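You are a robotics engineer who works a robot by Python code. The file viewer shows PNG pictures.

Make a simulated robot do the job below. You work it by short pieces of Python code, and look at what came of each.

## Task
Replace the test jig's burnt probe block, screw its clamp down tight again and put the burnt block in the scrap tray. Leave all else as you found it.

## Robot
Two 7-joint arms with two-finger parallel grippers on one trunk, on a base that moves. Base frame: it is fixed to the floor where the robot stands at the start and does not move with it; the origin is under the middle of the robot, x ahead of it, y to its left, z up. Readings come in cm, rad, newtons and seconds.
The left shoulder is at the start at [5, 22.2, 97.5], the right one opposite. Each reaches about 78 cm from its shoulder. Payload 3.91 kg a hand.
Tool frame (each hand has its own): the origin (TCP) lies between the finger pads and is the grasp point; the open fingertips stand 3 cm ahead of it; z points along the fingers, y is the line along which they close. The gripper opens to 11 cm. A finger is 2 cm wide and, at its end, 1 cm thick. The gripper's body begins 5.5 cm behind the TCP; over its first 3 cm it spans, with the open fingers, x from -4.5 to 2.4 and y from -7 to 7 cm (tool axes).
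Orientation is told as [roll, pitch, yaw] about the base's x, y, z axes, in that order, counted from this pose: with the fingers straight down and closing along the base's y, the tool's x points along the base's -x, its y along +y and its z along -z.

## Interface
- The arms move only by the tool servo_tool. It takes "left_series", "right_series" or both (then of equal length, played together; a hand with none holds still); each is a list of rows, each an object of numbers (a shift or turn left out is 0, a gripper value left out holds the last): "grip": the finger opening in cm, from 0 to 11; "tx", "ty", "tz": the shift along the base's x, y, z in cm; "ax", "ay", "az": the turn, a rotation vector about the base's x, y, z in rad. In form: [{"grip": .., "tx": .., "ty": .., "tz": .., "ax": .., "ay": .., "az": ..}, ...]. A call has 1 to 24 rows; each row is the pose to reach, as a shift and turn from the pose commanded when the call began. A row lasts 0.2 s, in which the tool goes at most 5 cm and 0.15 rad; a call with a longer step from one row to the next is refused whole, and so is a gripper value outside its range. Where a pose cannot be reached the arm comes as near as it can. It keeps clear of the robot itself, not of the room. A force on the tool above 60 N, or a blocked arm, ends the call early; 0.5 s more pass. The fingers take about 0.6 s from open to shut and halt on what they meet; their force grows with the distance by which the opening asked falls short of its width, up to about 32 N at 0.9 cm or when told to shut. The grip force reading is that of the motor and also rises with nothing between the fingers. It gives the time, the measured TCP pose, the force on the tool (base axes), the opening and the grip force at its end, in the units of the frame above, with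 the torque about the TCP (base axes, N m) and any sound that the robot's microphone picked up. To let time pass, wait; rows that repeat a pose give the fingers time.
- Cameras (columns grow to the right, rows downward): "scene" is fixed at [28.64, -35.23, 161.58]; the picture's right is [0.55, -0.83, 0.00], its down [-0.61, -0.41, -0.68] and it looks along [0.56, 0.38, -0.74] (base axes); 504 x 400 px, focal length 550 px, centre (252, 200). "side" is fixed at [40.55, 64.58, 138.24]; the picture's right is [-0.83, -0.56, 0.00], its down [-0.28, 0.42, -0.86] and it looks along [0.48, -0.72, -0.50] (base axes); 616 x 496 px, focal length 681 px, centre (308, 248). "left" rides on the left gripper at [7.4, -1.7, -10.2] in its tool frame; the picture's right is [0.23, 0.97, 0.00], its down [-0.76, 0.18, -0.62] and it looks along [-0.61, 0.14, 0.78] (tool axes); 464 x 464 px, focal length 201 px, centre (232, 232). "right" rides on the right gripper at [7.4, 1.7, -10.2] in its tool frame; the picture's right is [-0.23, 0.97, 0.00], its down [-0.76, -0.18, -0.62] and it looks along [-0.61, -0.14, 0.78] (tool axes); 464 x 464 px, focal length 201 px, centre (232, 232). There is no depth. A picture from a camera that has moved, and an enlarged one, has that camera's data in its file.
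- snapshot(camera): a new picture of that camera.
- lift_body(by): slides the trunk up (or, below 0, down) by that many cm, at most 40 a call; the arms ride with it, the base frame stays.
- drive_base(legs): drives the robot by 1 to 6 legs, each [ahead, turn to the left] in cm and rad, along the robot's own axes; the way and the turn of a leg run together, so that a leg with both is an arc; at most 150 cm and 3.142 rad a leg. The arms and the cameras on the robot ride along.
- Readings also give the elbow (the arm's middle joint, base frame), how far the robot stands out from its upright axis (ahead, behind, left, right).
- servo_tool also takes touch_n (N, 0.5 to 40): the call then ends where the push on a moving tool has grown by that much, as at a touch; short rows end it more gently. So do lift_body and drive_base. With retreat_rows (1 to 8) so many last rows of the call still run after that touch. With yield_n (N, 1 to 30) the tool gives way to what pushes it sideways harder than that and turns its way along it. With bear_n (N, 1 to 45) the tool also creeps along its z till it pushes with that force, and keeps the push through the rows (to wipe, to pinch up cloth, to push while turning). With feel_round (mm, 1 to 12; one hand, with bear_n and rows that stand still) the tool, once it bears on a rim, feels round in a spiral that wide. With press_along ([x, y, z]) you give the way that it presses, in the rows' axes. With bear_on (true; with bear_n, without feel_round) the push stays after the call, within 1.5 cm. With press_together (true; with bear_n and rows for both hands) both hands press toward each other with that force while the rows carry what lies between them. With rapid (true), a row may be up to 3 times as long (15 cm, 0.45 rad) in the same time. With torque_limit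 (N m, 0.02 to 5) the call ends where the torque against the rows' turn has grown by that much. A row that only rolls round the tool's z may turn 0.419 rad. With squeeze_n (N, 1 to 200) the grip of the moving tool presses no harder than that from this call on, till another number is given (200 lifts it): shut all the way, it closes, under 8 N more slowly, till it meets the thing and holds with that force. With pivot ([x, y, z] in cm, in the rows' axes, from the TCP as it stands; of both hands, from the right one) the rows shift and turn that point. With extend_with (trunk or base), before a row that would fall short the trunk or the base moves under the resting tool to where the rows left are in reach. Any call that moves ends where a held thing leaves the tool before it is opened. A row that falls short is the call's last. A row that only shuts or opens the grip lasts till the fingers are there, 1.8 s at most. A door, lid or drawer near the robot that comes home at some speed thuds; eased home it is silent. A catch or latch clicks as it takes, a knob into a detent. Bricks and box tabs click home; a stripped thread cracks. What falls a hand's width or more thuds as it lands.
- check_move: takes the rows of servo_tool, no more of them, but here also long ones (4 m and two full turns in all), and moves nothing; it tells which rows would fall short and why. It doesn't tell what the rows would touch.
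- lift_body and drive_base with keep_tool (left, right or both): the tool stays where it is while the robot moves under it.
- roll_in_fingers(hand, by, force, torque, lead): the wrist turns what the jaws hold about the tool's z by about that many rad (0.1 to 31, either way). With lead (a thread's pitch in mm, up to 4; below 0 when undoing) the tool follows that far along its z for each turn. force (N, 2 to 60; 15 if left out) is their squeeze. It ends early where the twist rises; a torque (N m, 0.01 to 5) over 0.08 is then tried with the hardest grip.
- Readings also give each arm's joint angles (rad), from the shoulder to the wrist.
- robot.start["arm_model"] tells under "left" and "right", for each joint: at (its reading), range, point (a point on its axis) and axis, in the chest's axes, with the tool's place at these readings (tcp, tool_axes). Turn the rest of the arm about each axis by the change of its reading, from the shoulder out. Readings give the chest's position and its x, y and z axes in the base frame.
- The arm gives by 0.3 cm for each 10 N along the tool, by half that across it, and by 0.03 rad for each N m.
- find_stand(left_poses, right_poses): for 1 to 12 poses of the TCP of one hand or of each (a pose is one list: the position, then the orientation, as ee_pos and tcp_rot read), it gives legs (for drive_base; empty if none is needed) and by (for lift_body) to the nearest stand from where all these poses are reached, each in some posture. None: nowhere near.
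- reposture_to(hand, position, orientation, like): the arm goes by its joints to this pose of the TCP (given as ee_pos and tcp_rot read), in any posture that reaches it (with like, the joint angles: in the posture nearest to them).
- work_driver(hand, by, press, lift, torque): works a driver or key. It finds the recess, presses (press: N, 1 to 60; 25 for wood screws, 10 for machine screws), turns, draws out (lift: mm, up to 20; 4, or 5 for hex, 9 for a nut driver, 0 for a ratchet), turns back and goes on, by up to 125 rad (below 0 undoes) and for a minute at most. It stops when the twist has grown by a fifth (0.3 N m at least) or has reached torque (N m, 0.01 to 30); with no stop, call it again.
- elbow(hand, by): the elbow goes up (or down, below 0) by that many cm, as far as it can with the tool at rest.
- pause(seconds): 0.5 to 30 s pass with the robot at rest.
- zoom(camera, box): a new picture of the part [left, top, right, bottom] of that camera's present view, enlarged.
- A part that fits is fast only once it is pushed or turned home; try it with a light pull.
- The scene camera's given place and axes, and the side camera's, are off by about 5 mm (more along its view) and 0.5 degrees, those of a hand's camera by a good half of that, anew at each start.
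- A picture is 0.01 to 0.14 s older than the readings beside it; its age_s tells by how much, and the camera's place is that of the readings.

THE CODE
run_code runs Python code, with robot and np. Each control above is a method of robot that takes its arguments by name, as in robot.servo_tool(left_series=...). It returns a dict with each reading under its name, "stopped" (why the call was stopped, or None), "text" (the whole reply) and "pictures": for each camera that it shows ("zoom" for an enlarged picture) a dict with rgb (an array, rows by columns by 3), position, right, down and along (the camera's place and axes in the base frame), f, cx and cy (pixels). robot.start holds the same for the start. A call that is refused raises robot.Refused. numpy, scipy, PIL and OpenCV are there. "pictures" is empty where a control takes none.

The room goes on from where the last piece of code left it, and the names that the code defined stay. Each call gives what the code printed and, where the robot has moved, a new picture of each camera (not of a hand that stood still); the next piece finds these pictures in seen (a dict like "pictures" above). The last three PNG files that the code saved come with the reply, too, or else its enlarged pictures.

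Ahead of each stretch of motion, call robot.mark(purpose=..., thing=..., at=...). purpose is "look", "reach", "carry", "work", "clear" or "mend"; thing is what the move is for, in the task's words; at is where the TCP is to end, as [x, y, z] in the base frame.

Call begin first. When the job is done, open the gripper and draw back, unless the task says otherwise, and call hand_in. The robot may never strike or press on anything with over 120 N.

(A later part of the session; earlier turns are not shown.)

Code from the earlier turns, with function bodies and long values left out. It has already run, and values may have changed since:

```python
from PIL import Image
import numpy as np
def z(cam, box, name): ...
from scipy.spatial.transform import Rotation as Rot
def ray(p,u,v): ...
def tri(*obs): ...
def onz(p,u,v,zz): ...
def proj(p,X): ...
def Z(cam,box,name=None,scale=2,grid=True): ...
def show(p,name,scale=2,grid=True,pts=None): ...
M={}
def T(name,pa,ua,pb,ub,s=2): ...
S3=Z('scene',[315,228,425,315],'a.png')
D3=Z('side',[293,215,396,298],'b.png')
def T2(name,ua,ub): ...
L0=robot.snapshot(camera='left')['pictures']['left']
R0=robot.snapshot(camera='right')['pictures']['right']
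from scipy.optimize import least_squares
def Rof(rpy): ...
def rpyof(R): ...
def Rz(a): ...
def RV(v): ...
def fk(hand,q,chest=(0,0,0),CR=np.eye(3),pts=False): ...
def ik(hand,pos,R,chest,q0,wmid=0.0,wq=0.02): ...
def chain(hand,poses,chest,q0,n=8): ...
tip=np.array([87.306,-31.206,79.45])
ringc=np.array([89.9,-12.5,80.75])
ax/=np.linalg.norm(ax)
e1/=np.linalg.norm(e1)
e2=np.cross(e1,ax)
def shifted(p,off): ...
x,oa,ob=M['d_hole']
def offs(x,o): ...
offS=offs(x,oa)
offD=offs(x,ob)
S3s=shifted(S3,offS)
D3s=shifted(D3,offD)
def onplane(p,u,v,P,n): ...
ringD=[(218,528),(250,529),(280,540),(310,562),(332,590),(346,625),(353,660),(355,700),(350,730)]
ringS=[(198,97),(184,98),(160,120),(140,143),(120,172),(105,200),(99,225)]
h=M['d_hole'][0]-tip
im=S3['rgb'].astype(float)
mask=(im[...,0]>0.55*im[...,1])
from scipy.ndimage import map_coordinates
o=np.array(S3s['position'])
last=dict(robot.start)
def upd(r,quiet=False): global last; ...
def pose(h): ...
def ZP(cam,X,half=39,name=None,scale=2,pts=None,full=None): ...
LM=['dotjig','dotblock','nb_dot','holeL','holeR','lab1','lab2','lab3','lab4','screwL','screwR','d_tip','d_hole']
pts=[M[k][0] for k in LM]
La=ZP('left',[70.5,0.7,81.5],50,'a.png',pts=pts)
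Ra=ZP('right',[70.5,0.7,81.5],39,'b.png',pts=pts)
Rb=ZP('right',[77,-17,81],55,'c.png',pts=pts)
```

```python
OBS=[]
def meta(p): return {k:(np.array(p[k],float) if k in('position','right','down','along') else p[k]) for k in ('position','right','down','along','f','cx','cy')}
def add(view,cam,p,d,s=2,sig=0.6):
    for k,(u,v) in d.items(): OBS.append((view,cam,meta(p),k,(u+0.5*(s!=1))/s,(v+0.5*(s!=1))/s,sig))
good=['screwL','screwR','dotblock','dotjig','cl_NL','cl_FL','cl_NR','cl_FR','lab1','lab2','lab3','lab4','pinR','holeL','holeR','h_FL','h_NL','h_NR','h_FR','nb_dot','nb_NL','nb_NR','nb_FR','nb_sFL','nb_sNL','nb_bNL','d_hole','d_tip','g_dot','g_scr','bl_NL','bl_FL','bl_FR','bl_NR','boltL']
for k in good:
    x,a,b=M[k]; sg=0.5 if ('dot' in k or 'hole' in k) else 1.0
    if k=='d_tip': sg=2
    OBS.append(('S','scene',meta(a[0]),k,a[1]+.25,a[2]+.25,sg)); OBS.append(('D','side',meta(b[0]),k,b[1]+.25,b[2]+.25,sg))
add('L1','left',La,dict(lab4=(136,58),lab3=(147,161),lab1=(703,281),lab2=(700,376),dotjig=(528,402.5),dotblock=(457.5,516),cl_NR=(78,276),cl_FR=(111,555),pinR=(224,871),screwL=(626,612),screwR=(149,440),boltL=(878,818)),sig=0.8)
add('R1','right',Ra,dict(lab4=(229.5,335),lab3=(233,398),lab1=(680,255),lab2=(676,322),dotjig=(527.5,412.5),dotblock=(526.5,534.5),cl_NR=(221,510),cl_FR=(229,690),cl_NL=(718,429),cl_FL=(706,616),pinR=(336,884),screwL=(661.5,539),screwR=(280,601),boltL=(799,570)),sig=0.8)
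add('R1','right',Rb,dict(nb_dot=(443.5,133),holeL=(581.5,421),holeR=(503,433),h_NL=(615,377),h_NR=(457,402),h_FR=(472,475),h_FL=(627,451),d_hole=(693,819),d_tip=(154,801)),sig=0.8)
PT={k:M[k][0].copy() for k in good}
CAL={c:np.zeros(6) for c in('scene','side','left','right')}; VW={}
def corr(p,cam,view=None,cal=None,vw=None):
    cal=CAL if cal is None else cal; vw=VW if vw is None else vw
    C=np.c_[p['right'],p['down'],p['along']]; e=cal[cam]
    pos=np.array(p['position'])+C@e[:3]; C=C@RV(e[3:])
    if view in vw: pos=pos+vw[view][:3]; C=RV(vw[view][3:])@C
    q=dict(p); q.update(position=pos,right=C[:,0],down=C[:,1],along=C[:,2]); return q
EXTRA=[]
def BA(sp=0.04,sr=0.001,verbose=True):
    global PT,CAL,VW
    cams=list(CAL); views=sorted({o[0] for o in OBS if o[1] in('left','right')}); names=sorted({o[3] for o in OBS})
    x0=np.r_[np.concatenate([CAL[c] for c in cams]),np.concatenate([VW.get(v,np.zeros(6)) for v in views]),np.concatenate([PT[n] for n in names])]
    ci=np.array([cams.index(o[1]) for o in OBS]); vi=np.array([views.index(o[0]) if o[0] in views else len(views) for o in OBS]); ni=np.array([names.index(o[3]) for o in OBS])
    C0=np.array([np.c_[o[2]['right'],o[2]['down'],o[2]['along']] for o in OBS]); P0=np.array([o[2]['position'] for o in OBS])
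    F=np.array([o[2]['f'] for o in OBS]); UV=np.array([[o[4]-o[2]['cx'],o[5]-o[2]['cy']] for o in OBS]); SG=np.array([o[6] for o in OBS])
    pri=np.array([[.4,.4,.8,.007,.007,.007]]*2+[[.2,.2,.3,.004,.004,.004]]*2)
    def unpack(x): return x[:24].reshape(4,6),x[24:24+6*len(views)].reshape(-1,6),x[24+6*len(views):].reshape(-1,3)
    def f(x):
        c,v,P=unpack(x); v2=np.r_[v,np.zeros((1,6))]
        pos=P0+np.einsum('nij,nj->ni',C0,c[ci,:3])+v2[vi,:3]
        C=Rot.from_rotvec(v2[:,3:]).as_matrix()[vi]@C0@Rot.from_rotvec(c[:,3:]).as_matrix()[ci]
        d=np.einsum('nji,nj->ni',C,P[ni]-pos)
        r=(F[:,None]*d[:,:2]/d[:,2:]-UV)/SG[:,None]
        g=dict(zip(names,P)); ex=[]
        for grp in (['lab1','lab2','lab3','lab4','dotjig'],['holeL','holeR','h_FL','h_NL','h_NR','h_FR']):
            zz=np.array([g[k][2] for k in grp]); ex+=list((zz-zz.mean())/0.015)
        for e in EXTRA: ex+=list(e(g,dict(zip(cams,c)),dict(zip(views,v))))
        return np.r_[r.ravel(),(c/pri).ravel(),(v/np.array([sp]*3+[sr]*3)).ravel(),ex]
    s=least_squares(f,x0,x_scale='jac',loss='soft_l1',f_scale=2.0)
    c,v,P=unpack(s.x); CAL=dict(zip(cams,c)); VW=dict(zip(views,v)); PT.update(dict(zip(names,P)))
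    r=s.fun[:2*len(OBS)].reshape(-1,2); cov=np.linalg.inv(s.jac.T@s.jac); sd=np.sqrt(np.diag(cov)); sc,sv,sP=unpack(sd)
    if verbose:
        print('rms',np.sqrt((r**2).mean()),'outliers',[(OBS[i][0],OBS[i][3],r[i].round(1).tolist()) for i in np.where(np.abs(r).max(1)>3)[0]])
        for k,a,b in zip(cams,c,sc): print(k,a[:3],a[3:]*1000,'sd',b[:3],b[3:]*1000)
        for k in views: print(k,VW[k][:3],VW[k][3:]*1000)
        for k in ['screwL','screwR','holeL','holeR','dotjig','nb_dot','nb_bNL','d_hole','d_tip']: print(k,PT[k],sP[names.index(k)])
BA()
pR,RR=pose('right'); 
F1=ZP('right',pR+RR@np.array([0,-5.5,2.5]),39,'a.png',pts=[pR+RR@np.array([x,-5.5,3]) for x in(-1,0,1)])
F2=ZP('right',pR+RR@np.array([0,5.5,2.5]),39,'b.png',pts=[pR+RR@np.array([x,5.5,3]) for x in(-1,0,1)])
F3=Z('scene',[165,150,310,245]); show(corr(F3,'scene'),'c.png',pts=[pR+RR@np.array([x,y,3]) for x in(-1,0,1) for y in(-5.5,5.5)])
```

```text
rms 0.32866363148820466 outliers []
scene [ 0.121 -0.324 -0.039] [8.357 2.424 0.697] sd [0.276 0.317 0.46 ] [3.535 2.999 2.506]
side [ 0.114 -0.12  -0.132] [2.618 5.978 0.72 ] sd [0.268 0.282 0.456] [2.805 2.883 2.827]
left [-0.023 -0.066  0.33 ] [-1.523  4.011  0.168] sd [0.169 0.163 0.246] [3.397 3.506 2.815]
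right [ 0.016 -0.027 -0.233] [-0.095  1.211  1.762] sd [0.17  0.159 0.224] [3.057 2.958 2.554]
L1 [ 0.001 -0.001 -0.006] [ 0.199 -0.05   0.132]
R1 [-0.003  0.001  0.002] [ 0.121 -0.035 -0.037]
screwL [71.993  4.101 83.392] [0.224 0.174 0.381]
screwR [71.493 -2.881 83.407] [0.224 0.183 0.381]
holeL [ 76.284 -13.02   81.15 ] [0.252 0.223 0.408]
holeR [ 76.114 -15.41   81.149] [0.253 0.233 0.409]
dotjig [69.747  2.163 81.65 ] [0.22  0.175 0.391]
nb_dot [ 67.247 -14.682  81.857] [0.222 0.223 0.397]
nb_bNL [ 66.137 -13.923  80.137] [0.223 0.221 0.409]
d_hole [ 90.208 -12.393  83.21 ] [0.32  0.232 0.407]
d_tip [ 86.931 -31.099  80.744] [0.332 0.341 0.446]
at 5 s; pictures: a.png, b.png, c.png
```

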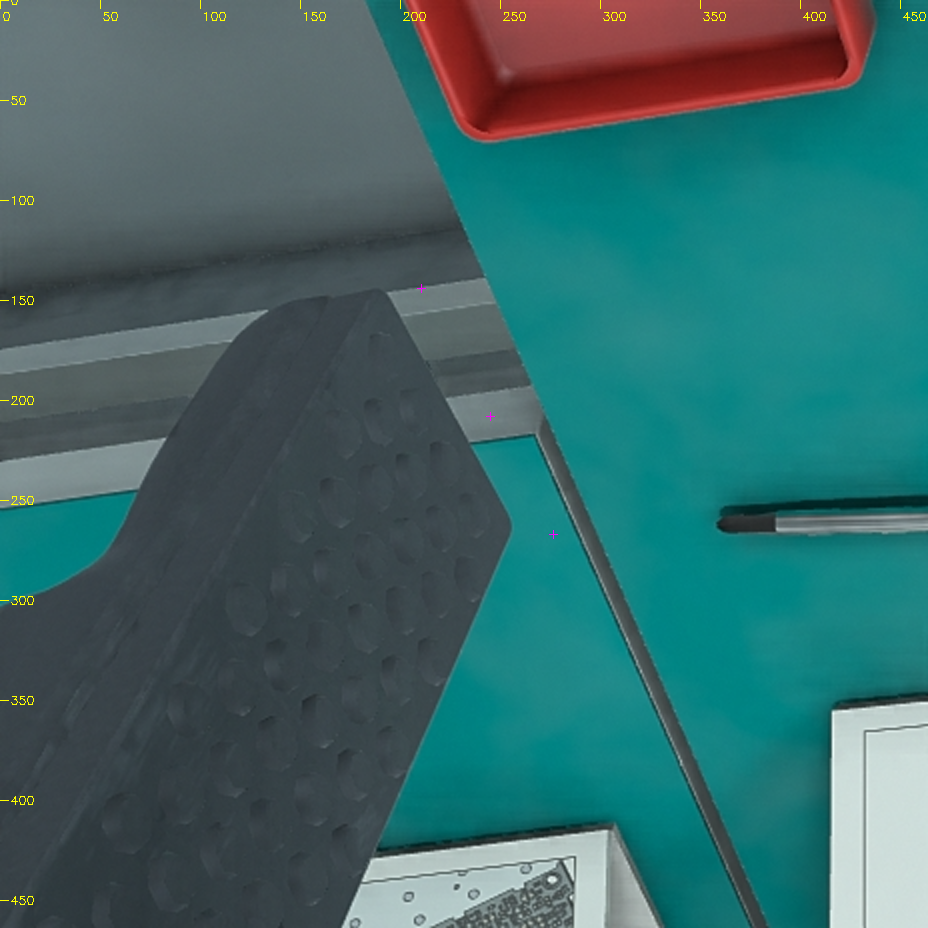

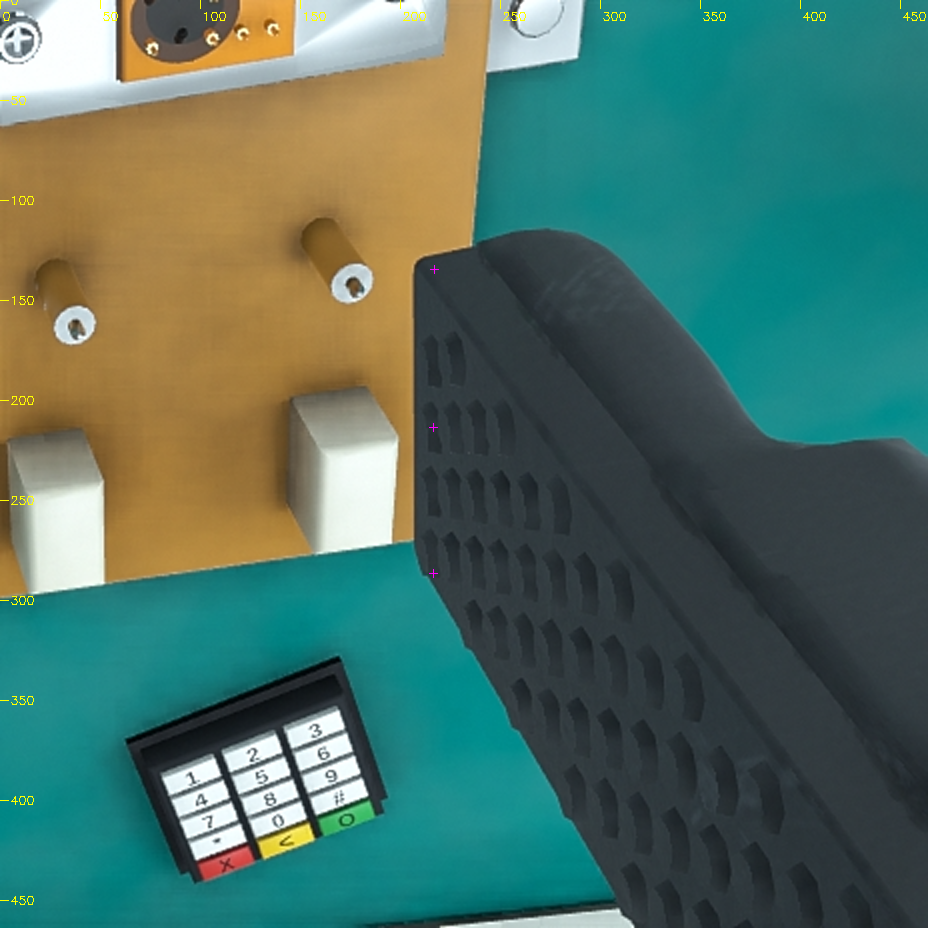

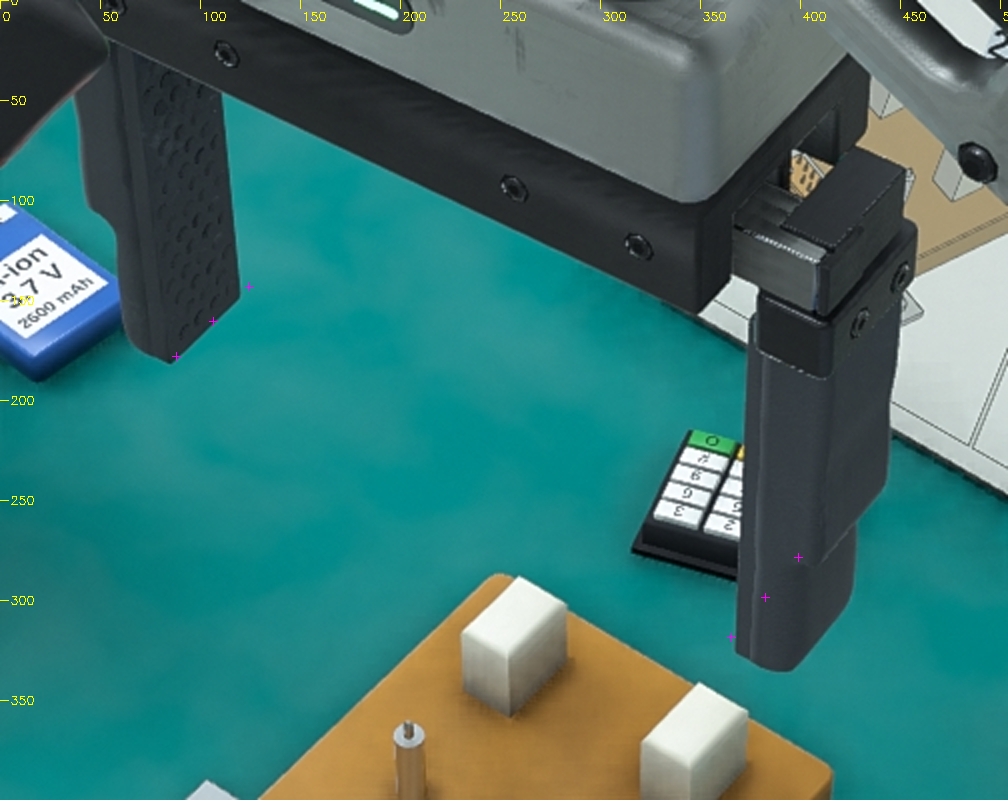

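```python
from scipy.spatial.transform import Slerp
from scipy.ndimage import gaussian_filter1d
def mkpath(h,wps,vmax=4.2,wmax=0.135,n=None,blend=0.08,nmin=2):
    """wps: list of (pos,R or None,grip or None); returns rows"""
    p0,R0_=pose(h); P=[p0];Rs=[R0_];G=[last[h+'_finger_gap']]; useg=any(w[2] is not None for w in wps)
    for p,R,g in wps:
        P.append(np.array(p,float)); Rs.append(Rs[-1] if R is None else R); G.append(G[-1] if g is None else g)
    c=[max(np.linalg.norm(P[i+1]-P[i])/vmax,np.linalg.norm(Rot.from_matrix(Rs[i+1]@Rs[i].T).as_rotvec())/wmax,1e-3) for i in range(len(wps))]
    s=np.r_[0,np.cumsum(c)]; tot=s[-1]; s=s/tot; u=np.linspace(0,1,401)
    X=np.c_[[np.interp(u,s,np.array(P)[:,k]) for k in range(3)]].T-p0
    W=(Slerp(s,Rot.from_matrix(np.array(Rs)))(u)*Rot.from_matrix(R0_).inv()).as_rotvec()
    A=np.c_[X,W,np.interp(u,s,G)]
    if len(wps)>1 and blend>0:
        pad=np.r_[2*A[0]-A[:0:-1],A,2*A[-1]-A[-2::-1]]; A=gaussian_filter1d(pad,blend*400/2,axis=0)[400:801]
    N=n or int(min(24,max(nmin,np.ceil(tot+2))))
    k=min(2,(N-1)//2); v=np.ones(N)
    for i in range(k): v[i]=v[-1-i]=(i+1)/(k+1)
    t=np.cumsum(v)/v.sum(); rows=[]
    for ti in t:
        a=[float(np.interp(ti,u,A[:,j])) for j in range(7)]
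        r=dict(zip(['tx','ty','tz','ax','ay','az'],a[:6]))
        if useg: r['grip']=float(np.clip(a[6],0,11))
        rows.append(r)
    return rows
def brief(h,r):
    print(h,'pos',r[h+'_ee_pos'],'rot',r[h+'_tcp_rot'],'F',r[h+'_wrist_force'],'T',r[h+'_torque'],'gap',r[h+'_finger_gap'],'gf',r[h+'_finger_force'],'q',r[h+'_joint angles'],'| stopped:',r['stopped'],'t',r['clock'])
    known=('clock','left_','right_','trunk travel','robot x','stands out','chest ')
    for l in r['text'].split('\n'):
        if l.strip() and not l.startswith(known): print('   >>',l)
def go(h,wps,kw={},**k):
    rows=mkpath(h,wps,**k); r=upd(robot.servo_tool(**{h+'_series':rows},**kw),True); brief(h,r); return r
# driver axis from corrected views
Rbc=corr(Rb,'right','R1')
zt=PT['nb_bNL'][2]
dtip=PT['d_tip'].copy(); dend=onz(Rbc,732/2,787/2,zt+1.65); dneck=onz(Rbc,495/2,792/2,zt+1.2)
dax=(dend-dtip)/np.linalg.norm(dend-dtip); print(dtip,dneck,dend,dax)
dyaw=np.arctan2(-dax[0],dax[1]); print(dyaw)
gp=dtip+dax*12.2; Rg=Rof([0,0,-np.pi/2+dyaw]); print(gp)
hov=np.array([gp[0],gp[1],89.5])
rows=mkpath('right',[(hov+[-2,0,4],Rg,6.0),(hov,Rg,6.0)])
print(len(rows),robot.check_move(right_series=rows)['text'])
print(robot.check_move(right_series=mkpath('right',[(hov,Rg,6.0),([gp[0],gp[1],83.4],Rg,6.0)]))['text'])
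```

```text
[ 86.931 -31.099  80.744] [ 88.855 -19.074  81.337] [ 90.207 -10.961  81.787] [0.16  0.986 0.051]
-0.16127590503651926
[ 88.887 -19.073  81.367]
16 every row is in reach
every row is in reach
at 5 s; pictures: scene, side
```

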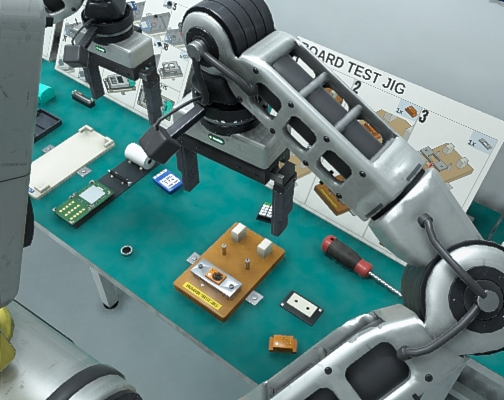

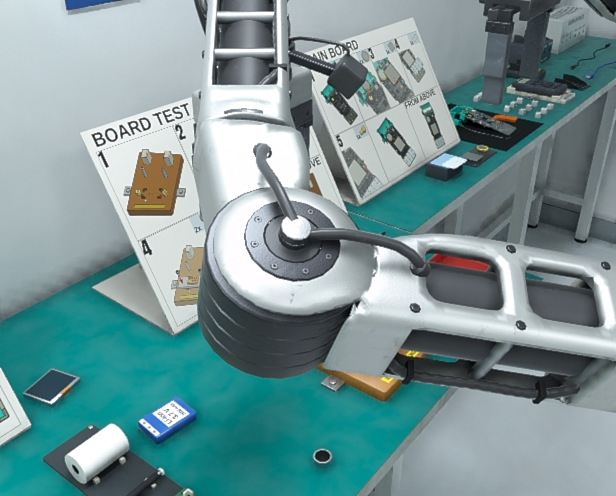

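```python
MOUNT={'left':[],'right':[]}
def logmount(h,p,st=None):
    st=st or last; pos=np.array(st[h+'_ee_pos']); R=Rof(st[h+'_tcp_rot'])
    t=R.T@(np.array(p['position'])-pos); C=R.T@np.c_[p['right'],p['down'],p['along']]
    MOUNT[h].append((t,C)); print('mount',h,t,Rot.from_matrix(C).as_rotvec().round(4).tolist())
logmount('left',L0,robot.start); logmount('right',R0,robot.start); logmount('left',La); logmount('right',Ra)
FING=[(meta(F1),(382/2,288/2),(1,-1),10.99),(meta(F1),(513/2,527/2),(-1,-1),10.99),(meta(F2),(415/2,259/2),(1,1),10.99),(meta(F2),(415/2,558/2),(-1,1),10.99)]
robot.mark(purpose='reach',thing='screwdriver',at=[gp[0],gp[1],83.6])
r=go('right',[(hov+[-2,0,4],Rg,6.0),(hov,Rg,6.0)])
Rf=robot.snapshot(camera='right')['pictures']['right']; logmount('right',Rf)
show(corr(Rf,'right'),'a.png',2,pts=list(PT.values()))
```

```text
mount left [  7.272  -1.623 -10.358] [-0.5681, -0.4501, 1.2892]
mount right [  7.31    1.74  -10.017] [-0.4786, -0.6027, 1.724]
mount left [  7.341  -1.766 -10.321] [-0.564, -0.4509, 1.2864]
mount right [  7.367   1.75  -10.099] [-0.4766, -0.6014, 1.7208]
right pos [88.85, -19.01, 89.41] rot [-0.002, 0.001, -1.73] F [-1.1, 0.5, 0.1] T [0.05, -0.02, -0.01] gap 6.04 gf 0.0 q [1.618, 0.394, -1.845, 0.965, -1.386, 1.388, -0.867] | stopped: None t 8.5
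   >> right joints allow a turn about the tool's z of: [3.84, -2.094]
mount right [  7.377   1.643 -10.136] [-0.4788, -0.6017, 1.7229]
at 8 s; pictures: scene, right, side, a.png
```

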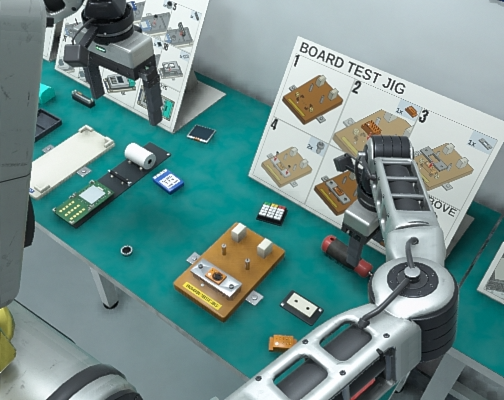

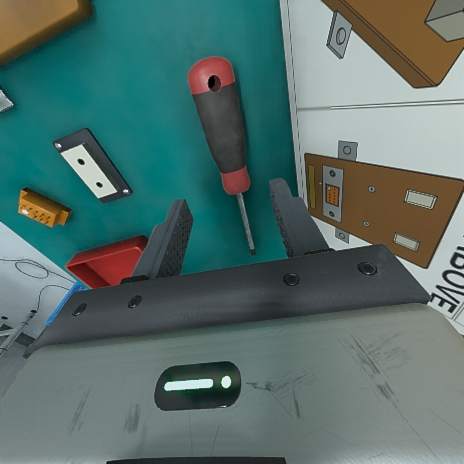

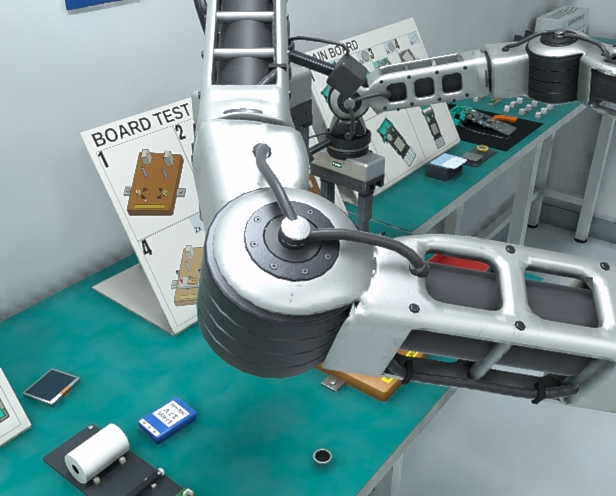

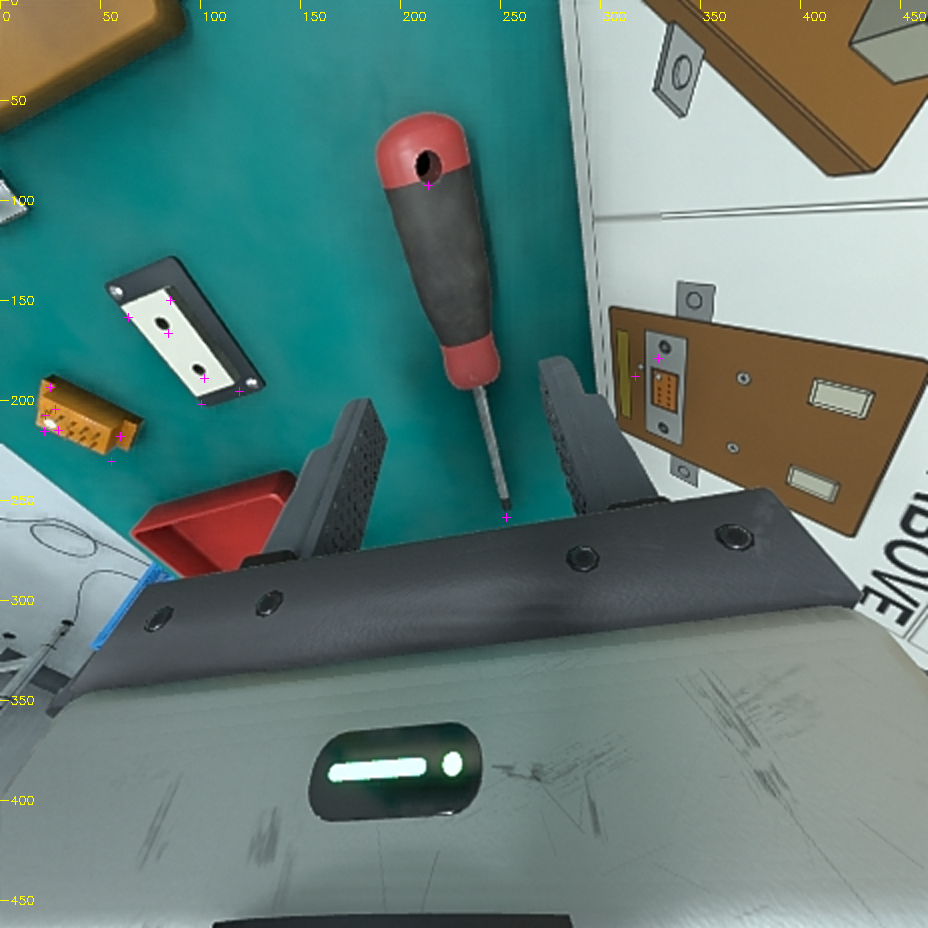

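```python
def ZU(cam,u,v,half=39):
    W=H=464
    u=min(max(u,half),W-half); v=min(max(v,half),H-half); l=int(round(u-half)); t=int(round(v-half))
    q=robot.zoom(camera=cam,box=[l,t,l+2*half,t+2*half])['pictures']['zoom']; q['cam']=cam; return q
def tozoom(full,q,u,v): return ((u-full['cx'])/full['f']*q['f']+q['cx'],(v-full['cy'])/full['f']*q['f']+q['cy'])
A1=ZU('right',92,166,40); A2=ZU('right',45,205); A3=ZU('right',214,85); A4=ZU('right',305,195); A5=ZU('right',220,225,46)
def mosaic(ps,name,scale=2):
    ims=[]
    for p in ps:
        show(p,'tmp.jpg',scale); ims.append(np.array(Image.open('tmp.jpg')))
    Image.fromarray(np.concatenate(ims,1)).save(name)
show(A1,'a.png'); mosaic([A2,A3],'b.png',1.5); mosaic([A4,A5],'c.png',1.5)
print(A1['position'],A2['position'],Rf['position'])
```

```text
[ 91.66 -12.    99.55] [ 91.66 -12.    99.55] [ 91.66 -12.    99.55]
at 8 s; pictures: a.png, b.png, c.png
```

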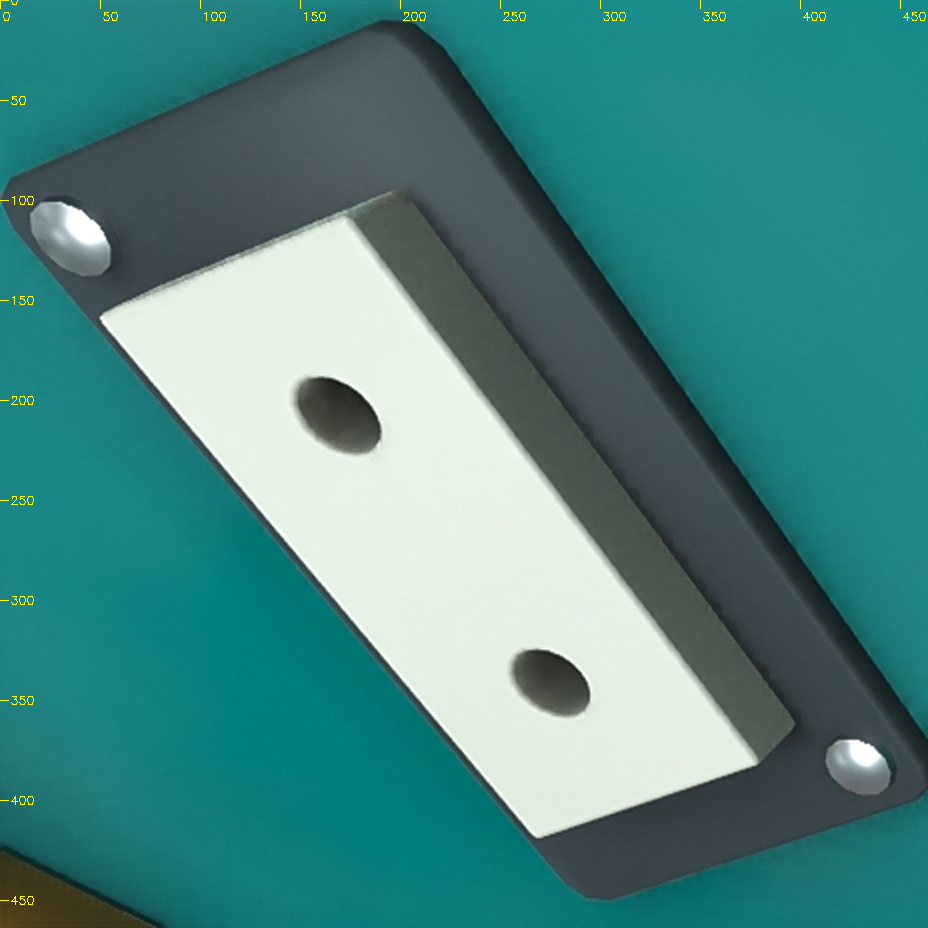

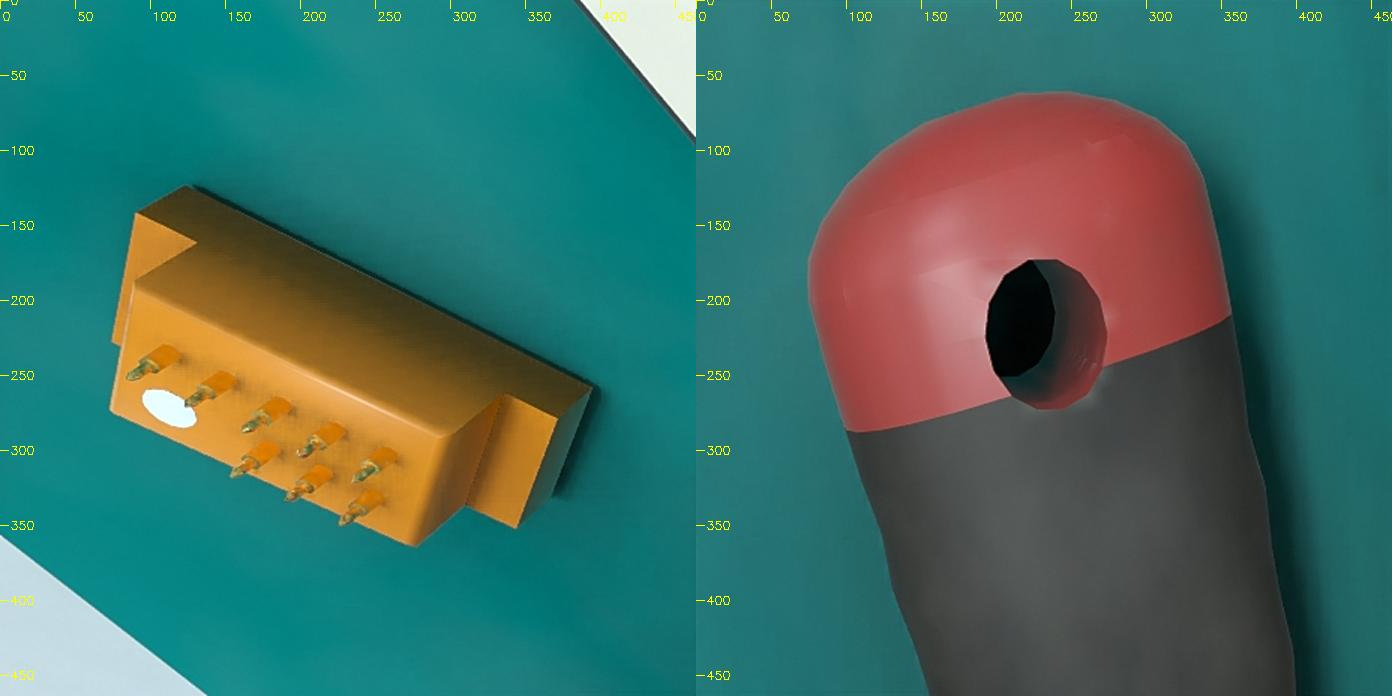

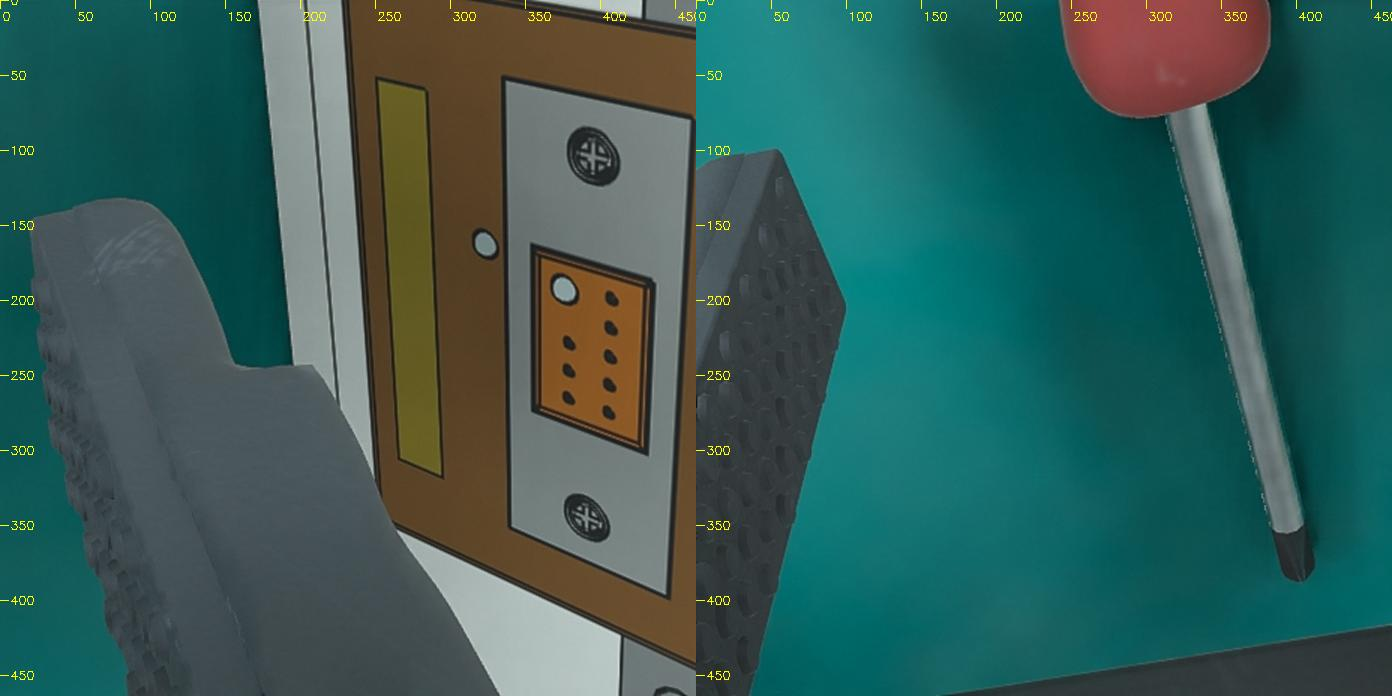

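```python
add('R2','right',A1,dict(holeL=(338,415),holeR=(551,682.5),h_NL=(99,317),h_FL=(347,215),h_FR=(760,764),h_NR=(537,839)),sig=0.9)
add('R2','right',A2,dict(nb_dot=(169.5,408),nb_sFL=(135,212),nb_sNL=(112,342),nb_NL=(109,411),nb_NR=(416,547)),s=1.5,sig=1.2)
add('R2','right',A3,dict(d_hole=(1046-696,334)),s=1.5,sig=2)
add('R2','right',A4,dict(g_dot=(485,244),g_scr=(593.5,156)),s=1.5,sig=0.9)
add('R2','right',A5,dict(d_tip=(1301-696,578)),s=1.5,sig=2.5)
FING+=[(meta(A5),((778-696)/1.5,148/1.5),(1,-1),6.04),(meta(A5),((847-696)/1.5,307/1.5),(-1,-1),6.04),(meta(A4),(30/1.5,217/1.5),(1,1),6.04)]
BA(sp=0.06,sr=0.002)
```

```text
rms 0.32935054849243034 outliers []
scene [ 0.093 -0.432  0.327] [ 9.347  2.828 -0.713] sd [0.228 0.306 0.23 ] [3.082 2.417 2.194]
side [ 0.133 -0.223  0.03 ] [1.847 3.02  1.589] sd [0.238 0.237 0.304] [1.944 2.326 2.434]
left [-0.027  0.029  0.464] [-2.778  4.638 -0.591] sd [0.153 0.15  0.21 ] [3.398 3.454 2.866]
right [0.078 0.028 0.007] [-1.953  3.444  1.619] sd [0.103 0.142 0.162] [2.453 2.38  2.381]
L1 [ 0.011  0.    -0.01 ] [ 0.84  -0.488  0.753]
R1 [-0.009  0.013  0.014] [ 0.669 -0.297  0.241]
R2 [-0.009 -0.012 -0.013] [-0.372 -0.017 -0.057]
screwL [72.236  4.206 83.427] [0.096 0.11  0.201]
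screwR [71.748 -2.758 83.436] [0.089 0.099 0.2  ]
holeL [ 76.555 -12.862  81.169] [0.087 0.089 0.204]
holeR [ 76.387 -15.246  81.167] [0.086 0.088 0.204]
dotjig [70.001  2.272 81.683] [0.094 0.107 0.201]
nb_dot [ 67.532 -14.527  81.871] [0.083 0.087 0.204]
nb_bNL [ 66.427 -13.773  80.15 ] [0.086 0.091 0.208]
d_hole [ 90.45  -12.217  83.243] [0.105 0.1   0.205]
d_tip [ 87.249 -30.897  80.699] [0.115 0.109 0.223]
at 8 s; pictures: none, as the robot has not moved
```

```python
def mount(h):
    t=np.mean([m[0] for m in MOUNT[h]],0); C=Rot.from_matrix([m[1] for m in MOUNT[h]]).mean().as_matrix(); return t,C
def toolcam(h,p,cal=None):
    t,C=mount(h); q=dict(p); q.update(position=t,right=C[:,0],down=C[:,1],along=C[:,2]); return corr(q,h,cal=cal)
def fing_res(x,cal=None):
    return np.concatenate([proj(toolcam('right',p,cal),np.array([sx*x[3],sy*(g/2+x[4]),3])+x[:3])-uv for p,uv,(sx,sy),g in FING])
s=least_squares(lambda x:np.r_[fing_res(x),x[4]/0.05],[0,0,0,1,0]); print('finger offs',s.x,s.fun.round(1)); print(mount('right')[0],toolcam('right',A1)['position'])
zt=PT['nb_bNL'][2]
Rfc=corr(Rf,'right','R2')
dtip=PT['d_tip'].copy(); dring=onz(Rfc,427/2,177/2,zt+1.6); dneck=onz(Rfc,468/2,340/2,zt+1.25)
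print(dtip,dneck,dring); dax=(dring-dtip)/np.linalg.norm(dring-dtip); dyaw=np.arctan2(-dax[0],dax[1]); print(dax,dyaw)
gp=dtip+dax*12.2; print(gp)
```

```text
finger offs [-0.032 -0.092  0.029  0.98   0.09 ] [-0.4 -0.5  0.2  0.7 -0.1 -0.4  0.1 -1.2  0.5 -0.2  0.2  0.7 -0.3  1.1  1.8]
[  7.351   1.711 -10.084] [  7.308   1.781 -10.096]
[ 87.249 -30.897  80.699] [ 89.229 -18.769  81.4  ] [ 90.15  -12.473  81.75 ]
[0.155 0.986 0.056] -0.15615546942019687
[ 89.144 -18.865  81.386]
at 8 s; pictures: none, as the robot has not moved
```

```python
Rg=Rof([0,0,-np.pi/2+dyaw]); gpos=np.array([gp[0]+0.05,gp[1],83.6])
rows=mkpath('right',[(gpos,Rg,5.0)],vmax=2.5)
r=upd(robot.servo_tool(right_series=rows),True); brief('right',r)
r=upd(robot.servo_tool(right_series=[{'grip':0}]),True); brief('right',r)
PICK=pose('right')
```

```text
right pos [89.17, -18.83, 83.6] rot [0.004, -0.006, -1.729] F [-0.4, 0.5, 0.0] T [0.0, 0.0, -0.02] gap 4.95 gf 0.0 q [1.508, 0.344, -1.861, 0.871, -1.419, 1.295, -0.899] | stopped: None t 9.8
   >> right joints allow a turn about the tool's z of: [4.014, -2.094]
right pos [89.18, -18.82, 83.61] rot [0.004, -0.006, -1.729] F [1.1, 0.0, -0.2] T [-0.01, -0.01, -0.02] gap 2.7 gf 31.9 q [1.508, 0.344, -1.861, 0.873, -1.419, 1.295, -0.899] | stopped: None t 10.4
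   >> right joints allow a turn about the tool's z of: [4.014, -2.094]
at 10 s; pictures: scene, right, side
```

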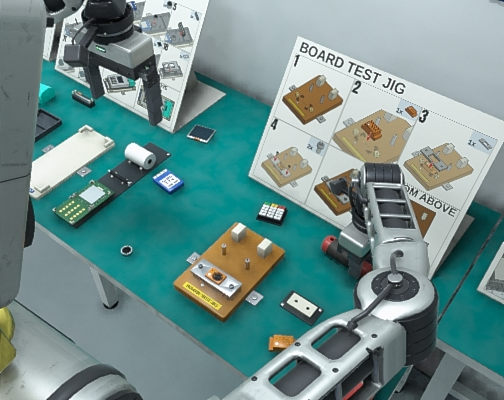

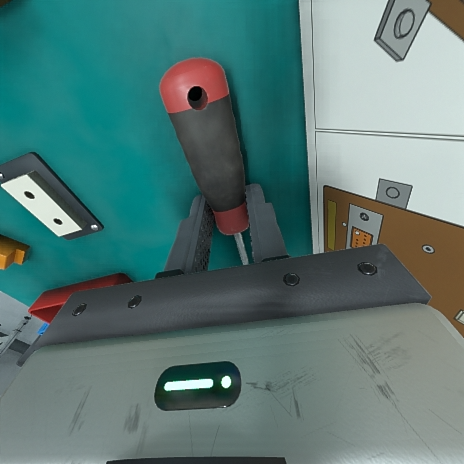

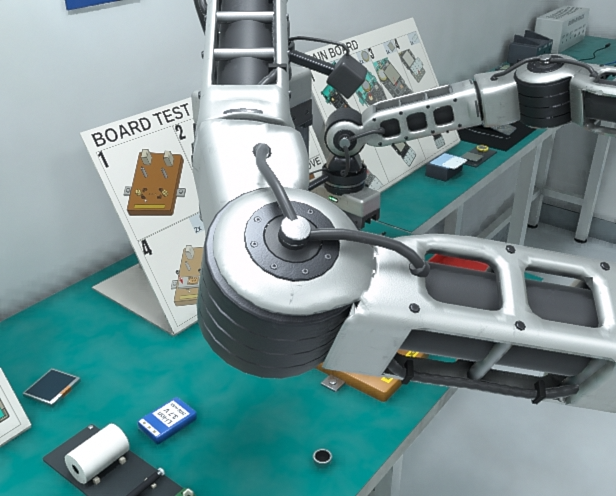

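```python
Rf3=robot.snapshot(camera='right')['pictures']['right']; logmount('right',Rf3)
B1=ZU('right',45,205,46); B2=ZU('right',360,222); B3=ZU('right',197,97,42)
p0,R0p=PICK
dax_t=R0p.T@dax; gp_t=R0p.T@(gp-p0); gp_t[1]=0; dax_t[1]=0; dax_t/=np.linalg.norm(dax_t); print(dax_t,gp_t)
def Rhand(a,dt):
    Rh=Rz(-a)@RV([np.pi/2,0,0])@Rof([0,0,-np.pi/2]); v=Rh@dt; w=np.cross(v,[0,0,1]); return RV(w/np.linalg.norm(w)*np.arcsin(np.linalg.norm(w)))@Rh
Rh=Rhand(0.156,dax_t); G=np.array([72.2,4.2,100.2]); ph=G-Rh@gp_t; print(ph,rpyof(Rh))
rr=mkpath('right',[(p0+[-0.5,0,5],R0p,None),(ph,Rh,None)],n=17)
RL=Rof([0,0,-0.156])
rl=mkpath('left',[([G[0],G[1],113.4],RL,6.0)],n=17)
for w in rr: 
    R=RV([w['ax'],w['ay'],w['az']])@R0p; p=p0+[w['tx'],w['ty'],w['tz']]; print((p+R@(gp_t-12.2*dax_t)).round(1),end=' ')
print(robot.check_move(right_series=rr,left_series=rl)['text'])
```

```text
mount right [  7.492   1.681 -10.078] [-0.4772, -0.6027, 1.7236]
[ 0.998  0.    -0.062] [-0.037  0.     2.225]
[ 71.855   2.009 100.375] [-0.     1.508 -1.727]
[ 87.1 -30.9  81.8] [ 86.9 -30.8  83.8] [ 86.1 -29.7  85.2] [ 84.9 -27.8  85. ] [ 83.8 -25.7  84.6] [ 82.7 -23.4  84.3] [ 81.6 -21.   84.1] [ 80.5 -18.4  84. ] [ 79.4 -15.8  84. ] [ 78.4 -13.1  84.1] [ 77.3 -10.3  84.4] [76.3 -7.4 84.8] [75.3 -4.6 85.4] [74.3 -1.6 86.1] [73.2  1.3 87. ] [72.5  3.2 87.6] [72.2  4.2 88. ] every row is in reach
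at 10 s; pictures: scene, side, 056_zoom.png, 057_zoom.png, 058_zoom.png
```

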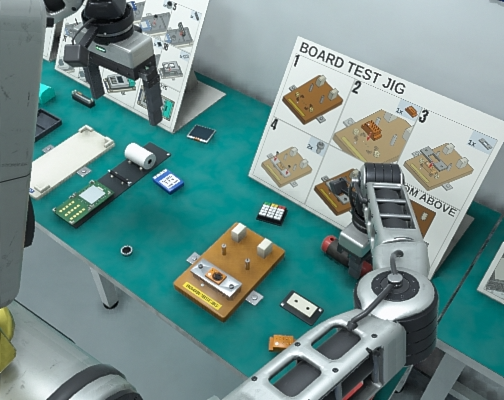

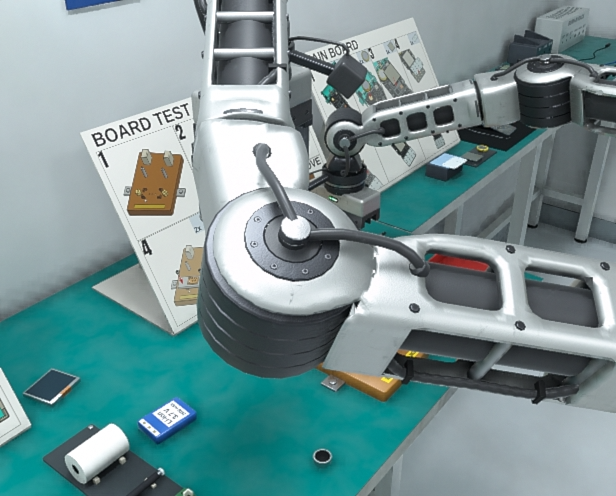

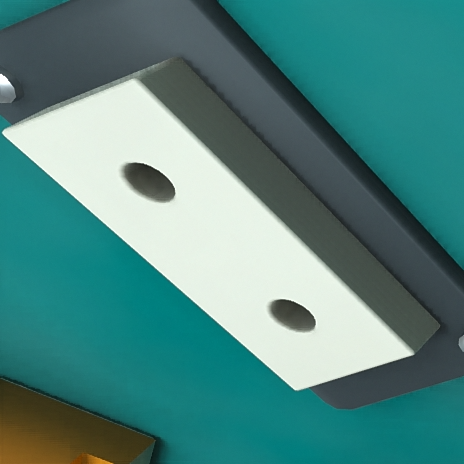

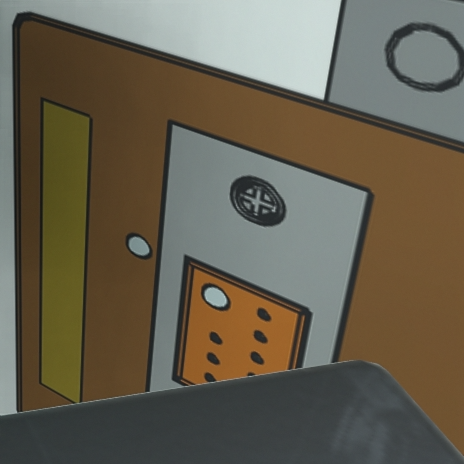

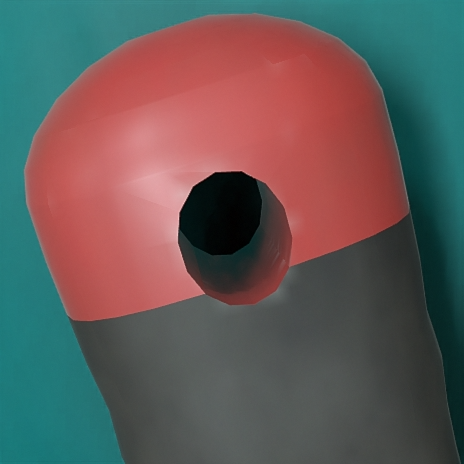

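```python
add('R3','right',B1,dict(holeL=(148.5,182.5),holeR=(292.5,316),h_NL=(2,132),h_FL=(139,78),h_FR=(415,353.5),h_NR=(298.5,391.5)),s=1,sig=1.0)
add('R3','right',B2,dict(g_dot=(139,245.5),g_scr=(258.5,200.5)),s=1,sig=1.0)
Rm=Slerp([0,1],Rot.from_matrix([R0p,Rh]))(0.3).as_matrix()
rr=mkpath('right',[(p0+[-0.5,0,6],R0p,None),([84,-13.5,96.5],Rm,None),(ph,Rh,None)],n=17)
for w in rr: 
    R=RV([w['ax'],w['ay'],w['az']])@R0p; p=p0+[w['tx'],w['ty'],w['tz']]; print((p+R@(gp_t-12.2*dax_t)).round(1),end=' ')
print()
robot.mark(purpose='carry',thing='screwdriver',at=ph.tolist())
r=upd(robot.servo_tool(right_series=rr,left_series=rl),True); brief('right',r); brief('left',r)
```

```text
[ 87.2 -30.9  81.9] [ 86.9 -30.8  84.1] [ 86.3 -30.2  86.4] [ 85.3 -28.6  87.2] [ 84.3 -26.7  87.6] [ 83.2 -24.6  88.1] [ 82.1 -22.3  88.2] [ 81.  -19.6  87.7] [ 79.9 -16.9  87.2] [ 78.7 -14.   86.9] [ 77.6 -11.1  86.7] [76.5 -8.1 86.6] [75.5 -5.  86.7] [74.4 -1.9 87. ] [73.3  1.1 87.4] [72.6  3.2 87.8] [72.2  4.2 88. ] 
right pos [71.73, 1.8, 100.58] rot [-0.016, 1.514, -1.744] F [-0.5, -0.3, -0.5] T [0.0, 0.02, 0.02] gap 2.7 gf 31.8 q [0.953, 0.768, -1.201, 1.972, -0.857, 0.346, -1.136] | stopped: None t 14.3
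   >> left joints allow a turn about the tool's z of: [4.014, -2.443]
   >> right joints allow a turn about the tool's z of: [5.934, -2.094]
left pos [72.01, 4.17, 113.38] rot [-0.003, -0.001, -0.157] F [0.5, 0.3, -0.3] T [-0.03, -0.02, -0.03] gap 6.07 gf 0.0 q [2.012, 0.332, -1.492, 1.508, 1.983, -1.806, 1.089] | stopped: None t 14.3
   >> left joints allow a turn about the tool's z of: [4.014, -2.443]
   >> right joints allow a turn about the tool's z of: [5.934, -2.094]
at 14 s; pictures: scene, right, left, side
```

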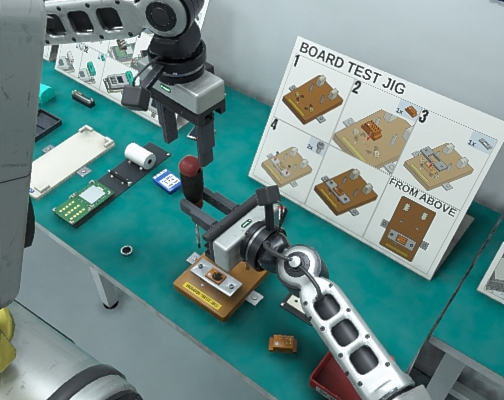

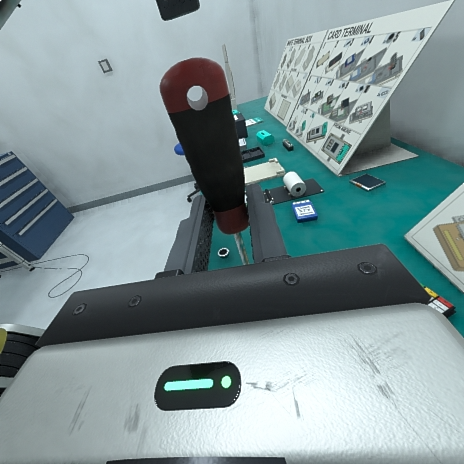

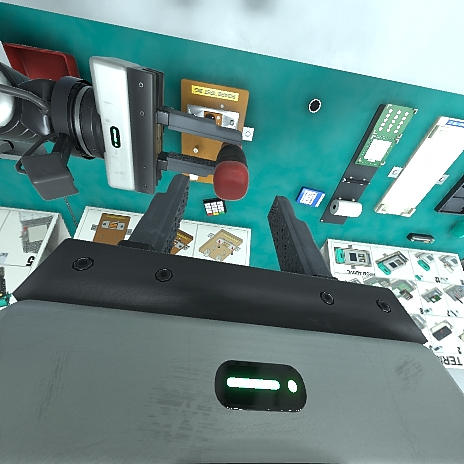

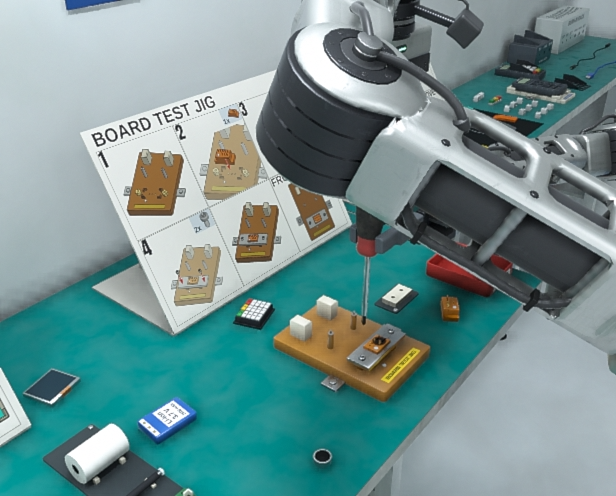

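```python
BA(sp=0.06,sr=0.002,verbose=False)
Lf=seen['left']; Rf4=seen['right']; logmount('left',Lf); logmount('right',Rf4)
pr,Rr=pose('right'); Gm=pr+Rr@gp_t; am=Rr@dax_t; print(Gm,am)
axp=[Gm+am*(s-12.2) for s in (0,1.5,5,10.3,12.7,19,20.6)]
C1=Z('scene',[150,150,245,255]); C2=Z('side',[320,228,410,332])
show(corr(C1,'scene'),'a.png',2,pts=axp); show(corr(C2,'side'),'b.png',2,pts=axp)
C3=ZU('left',222,135,70); show(corr(C3,'left'),'c.png',2,pts=axp+[PT[k] for k in('lab1','lab2','lab3','lab4','dotjig','boltL')])
```

```text
mount left [  7.179  -1.877 -10.202] [-0.5681, -0.4496, 1.2881]
mount right [ 7.298  1.91  -9.968] [-0.4787, -0.6008, 1.7257]
[ 72.077   3.991 100.417] [ 0.    -0.006  1.   ]
at 14 s; pictures: a.png, b.png, c.png
```

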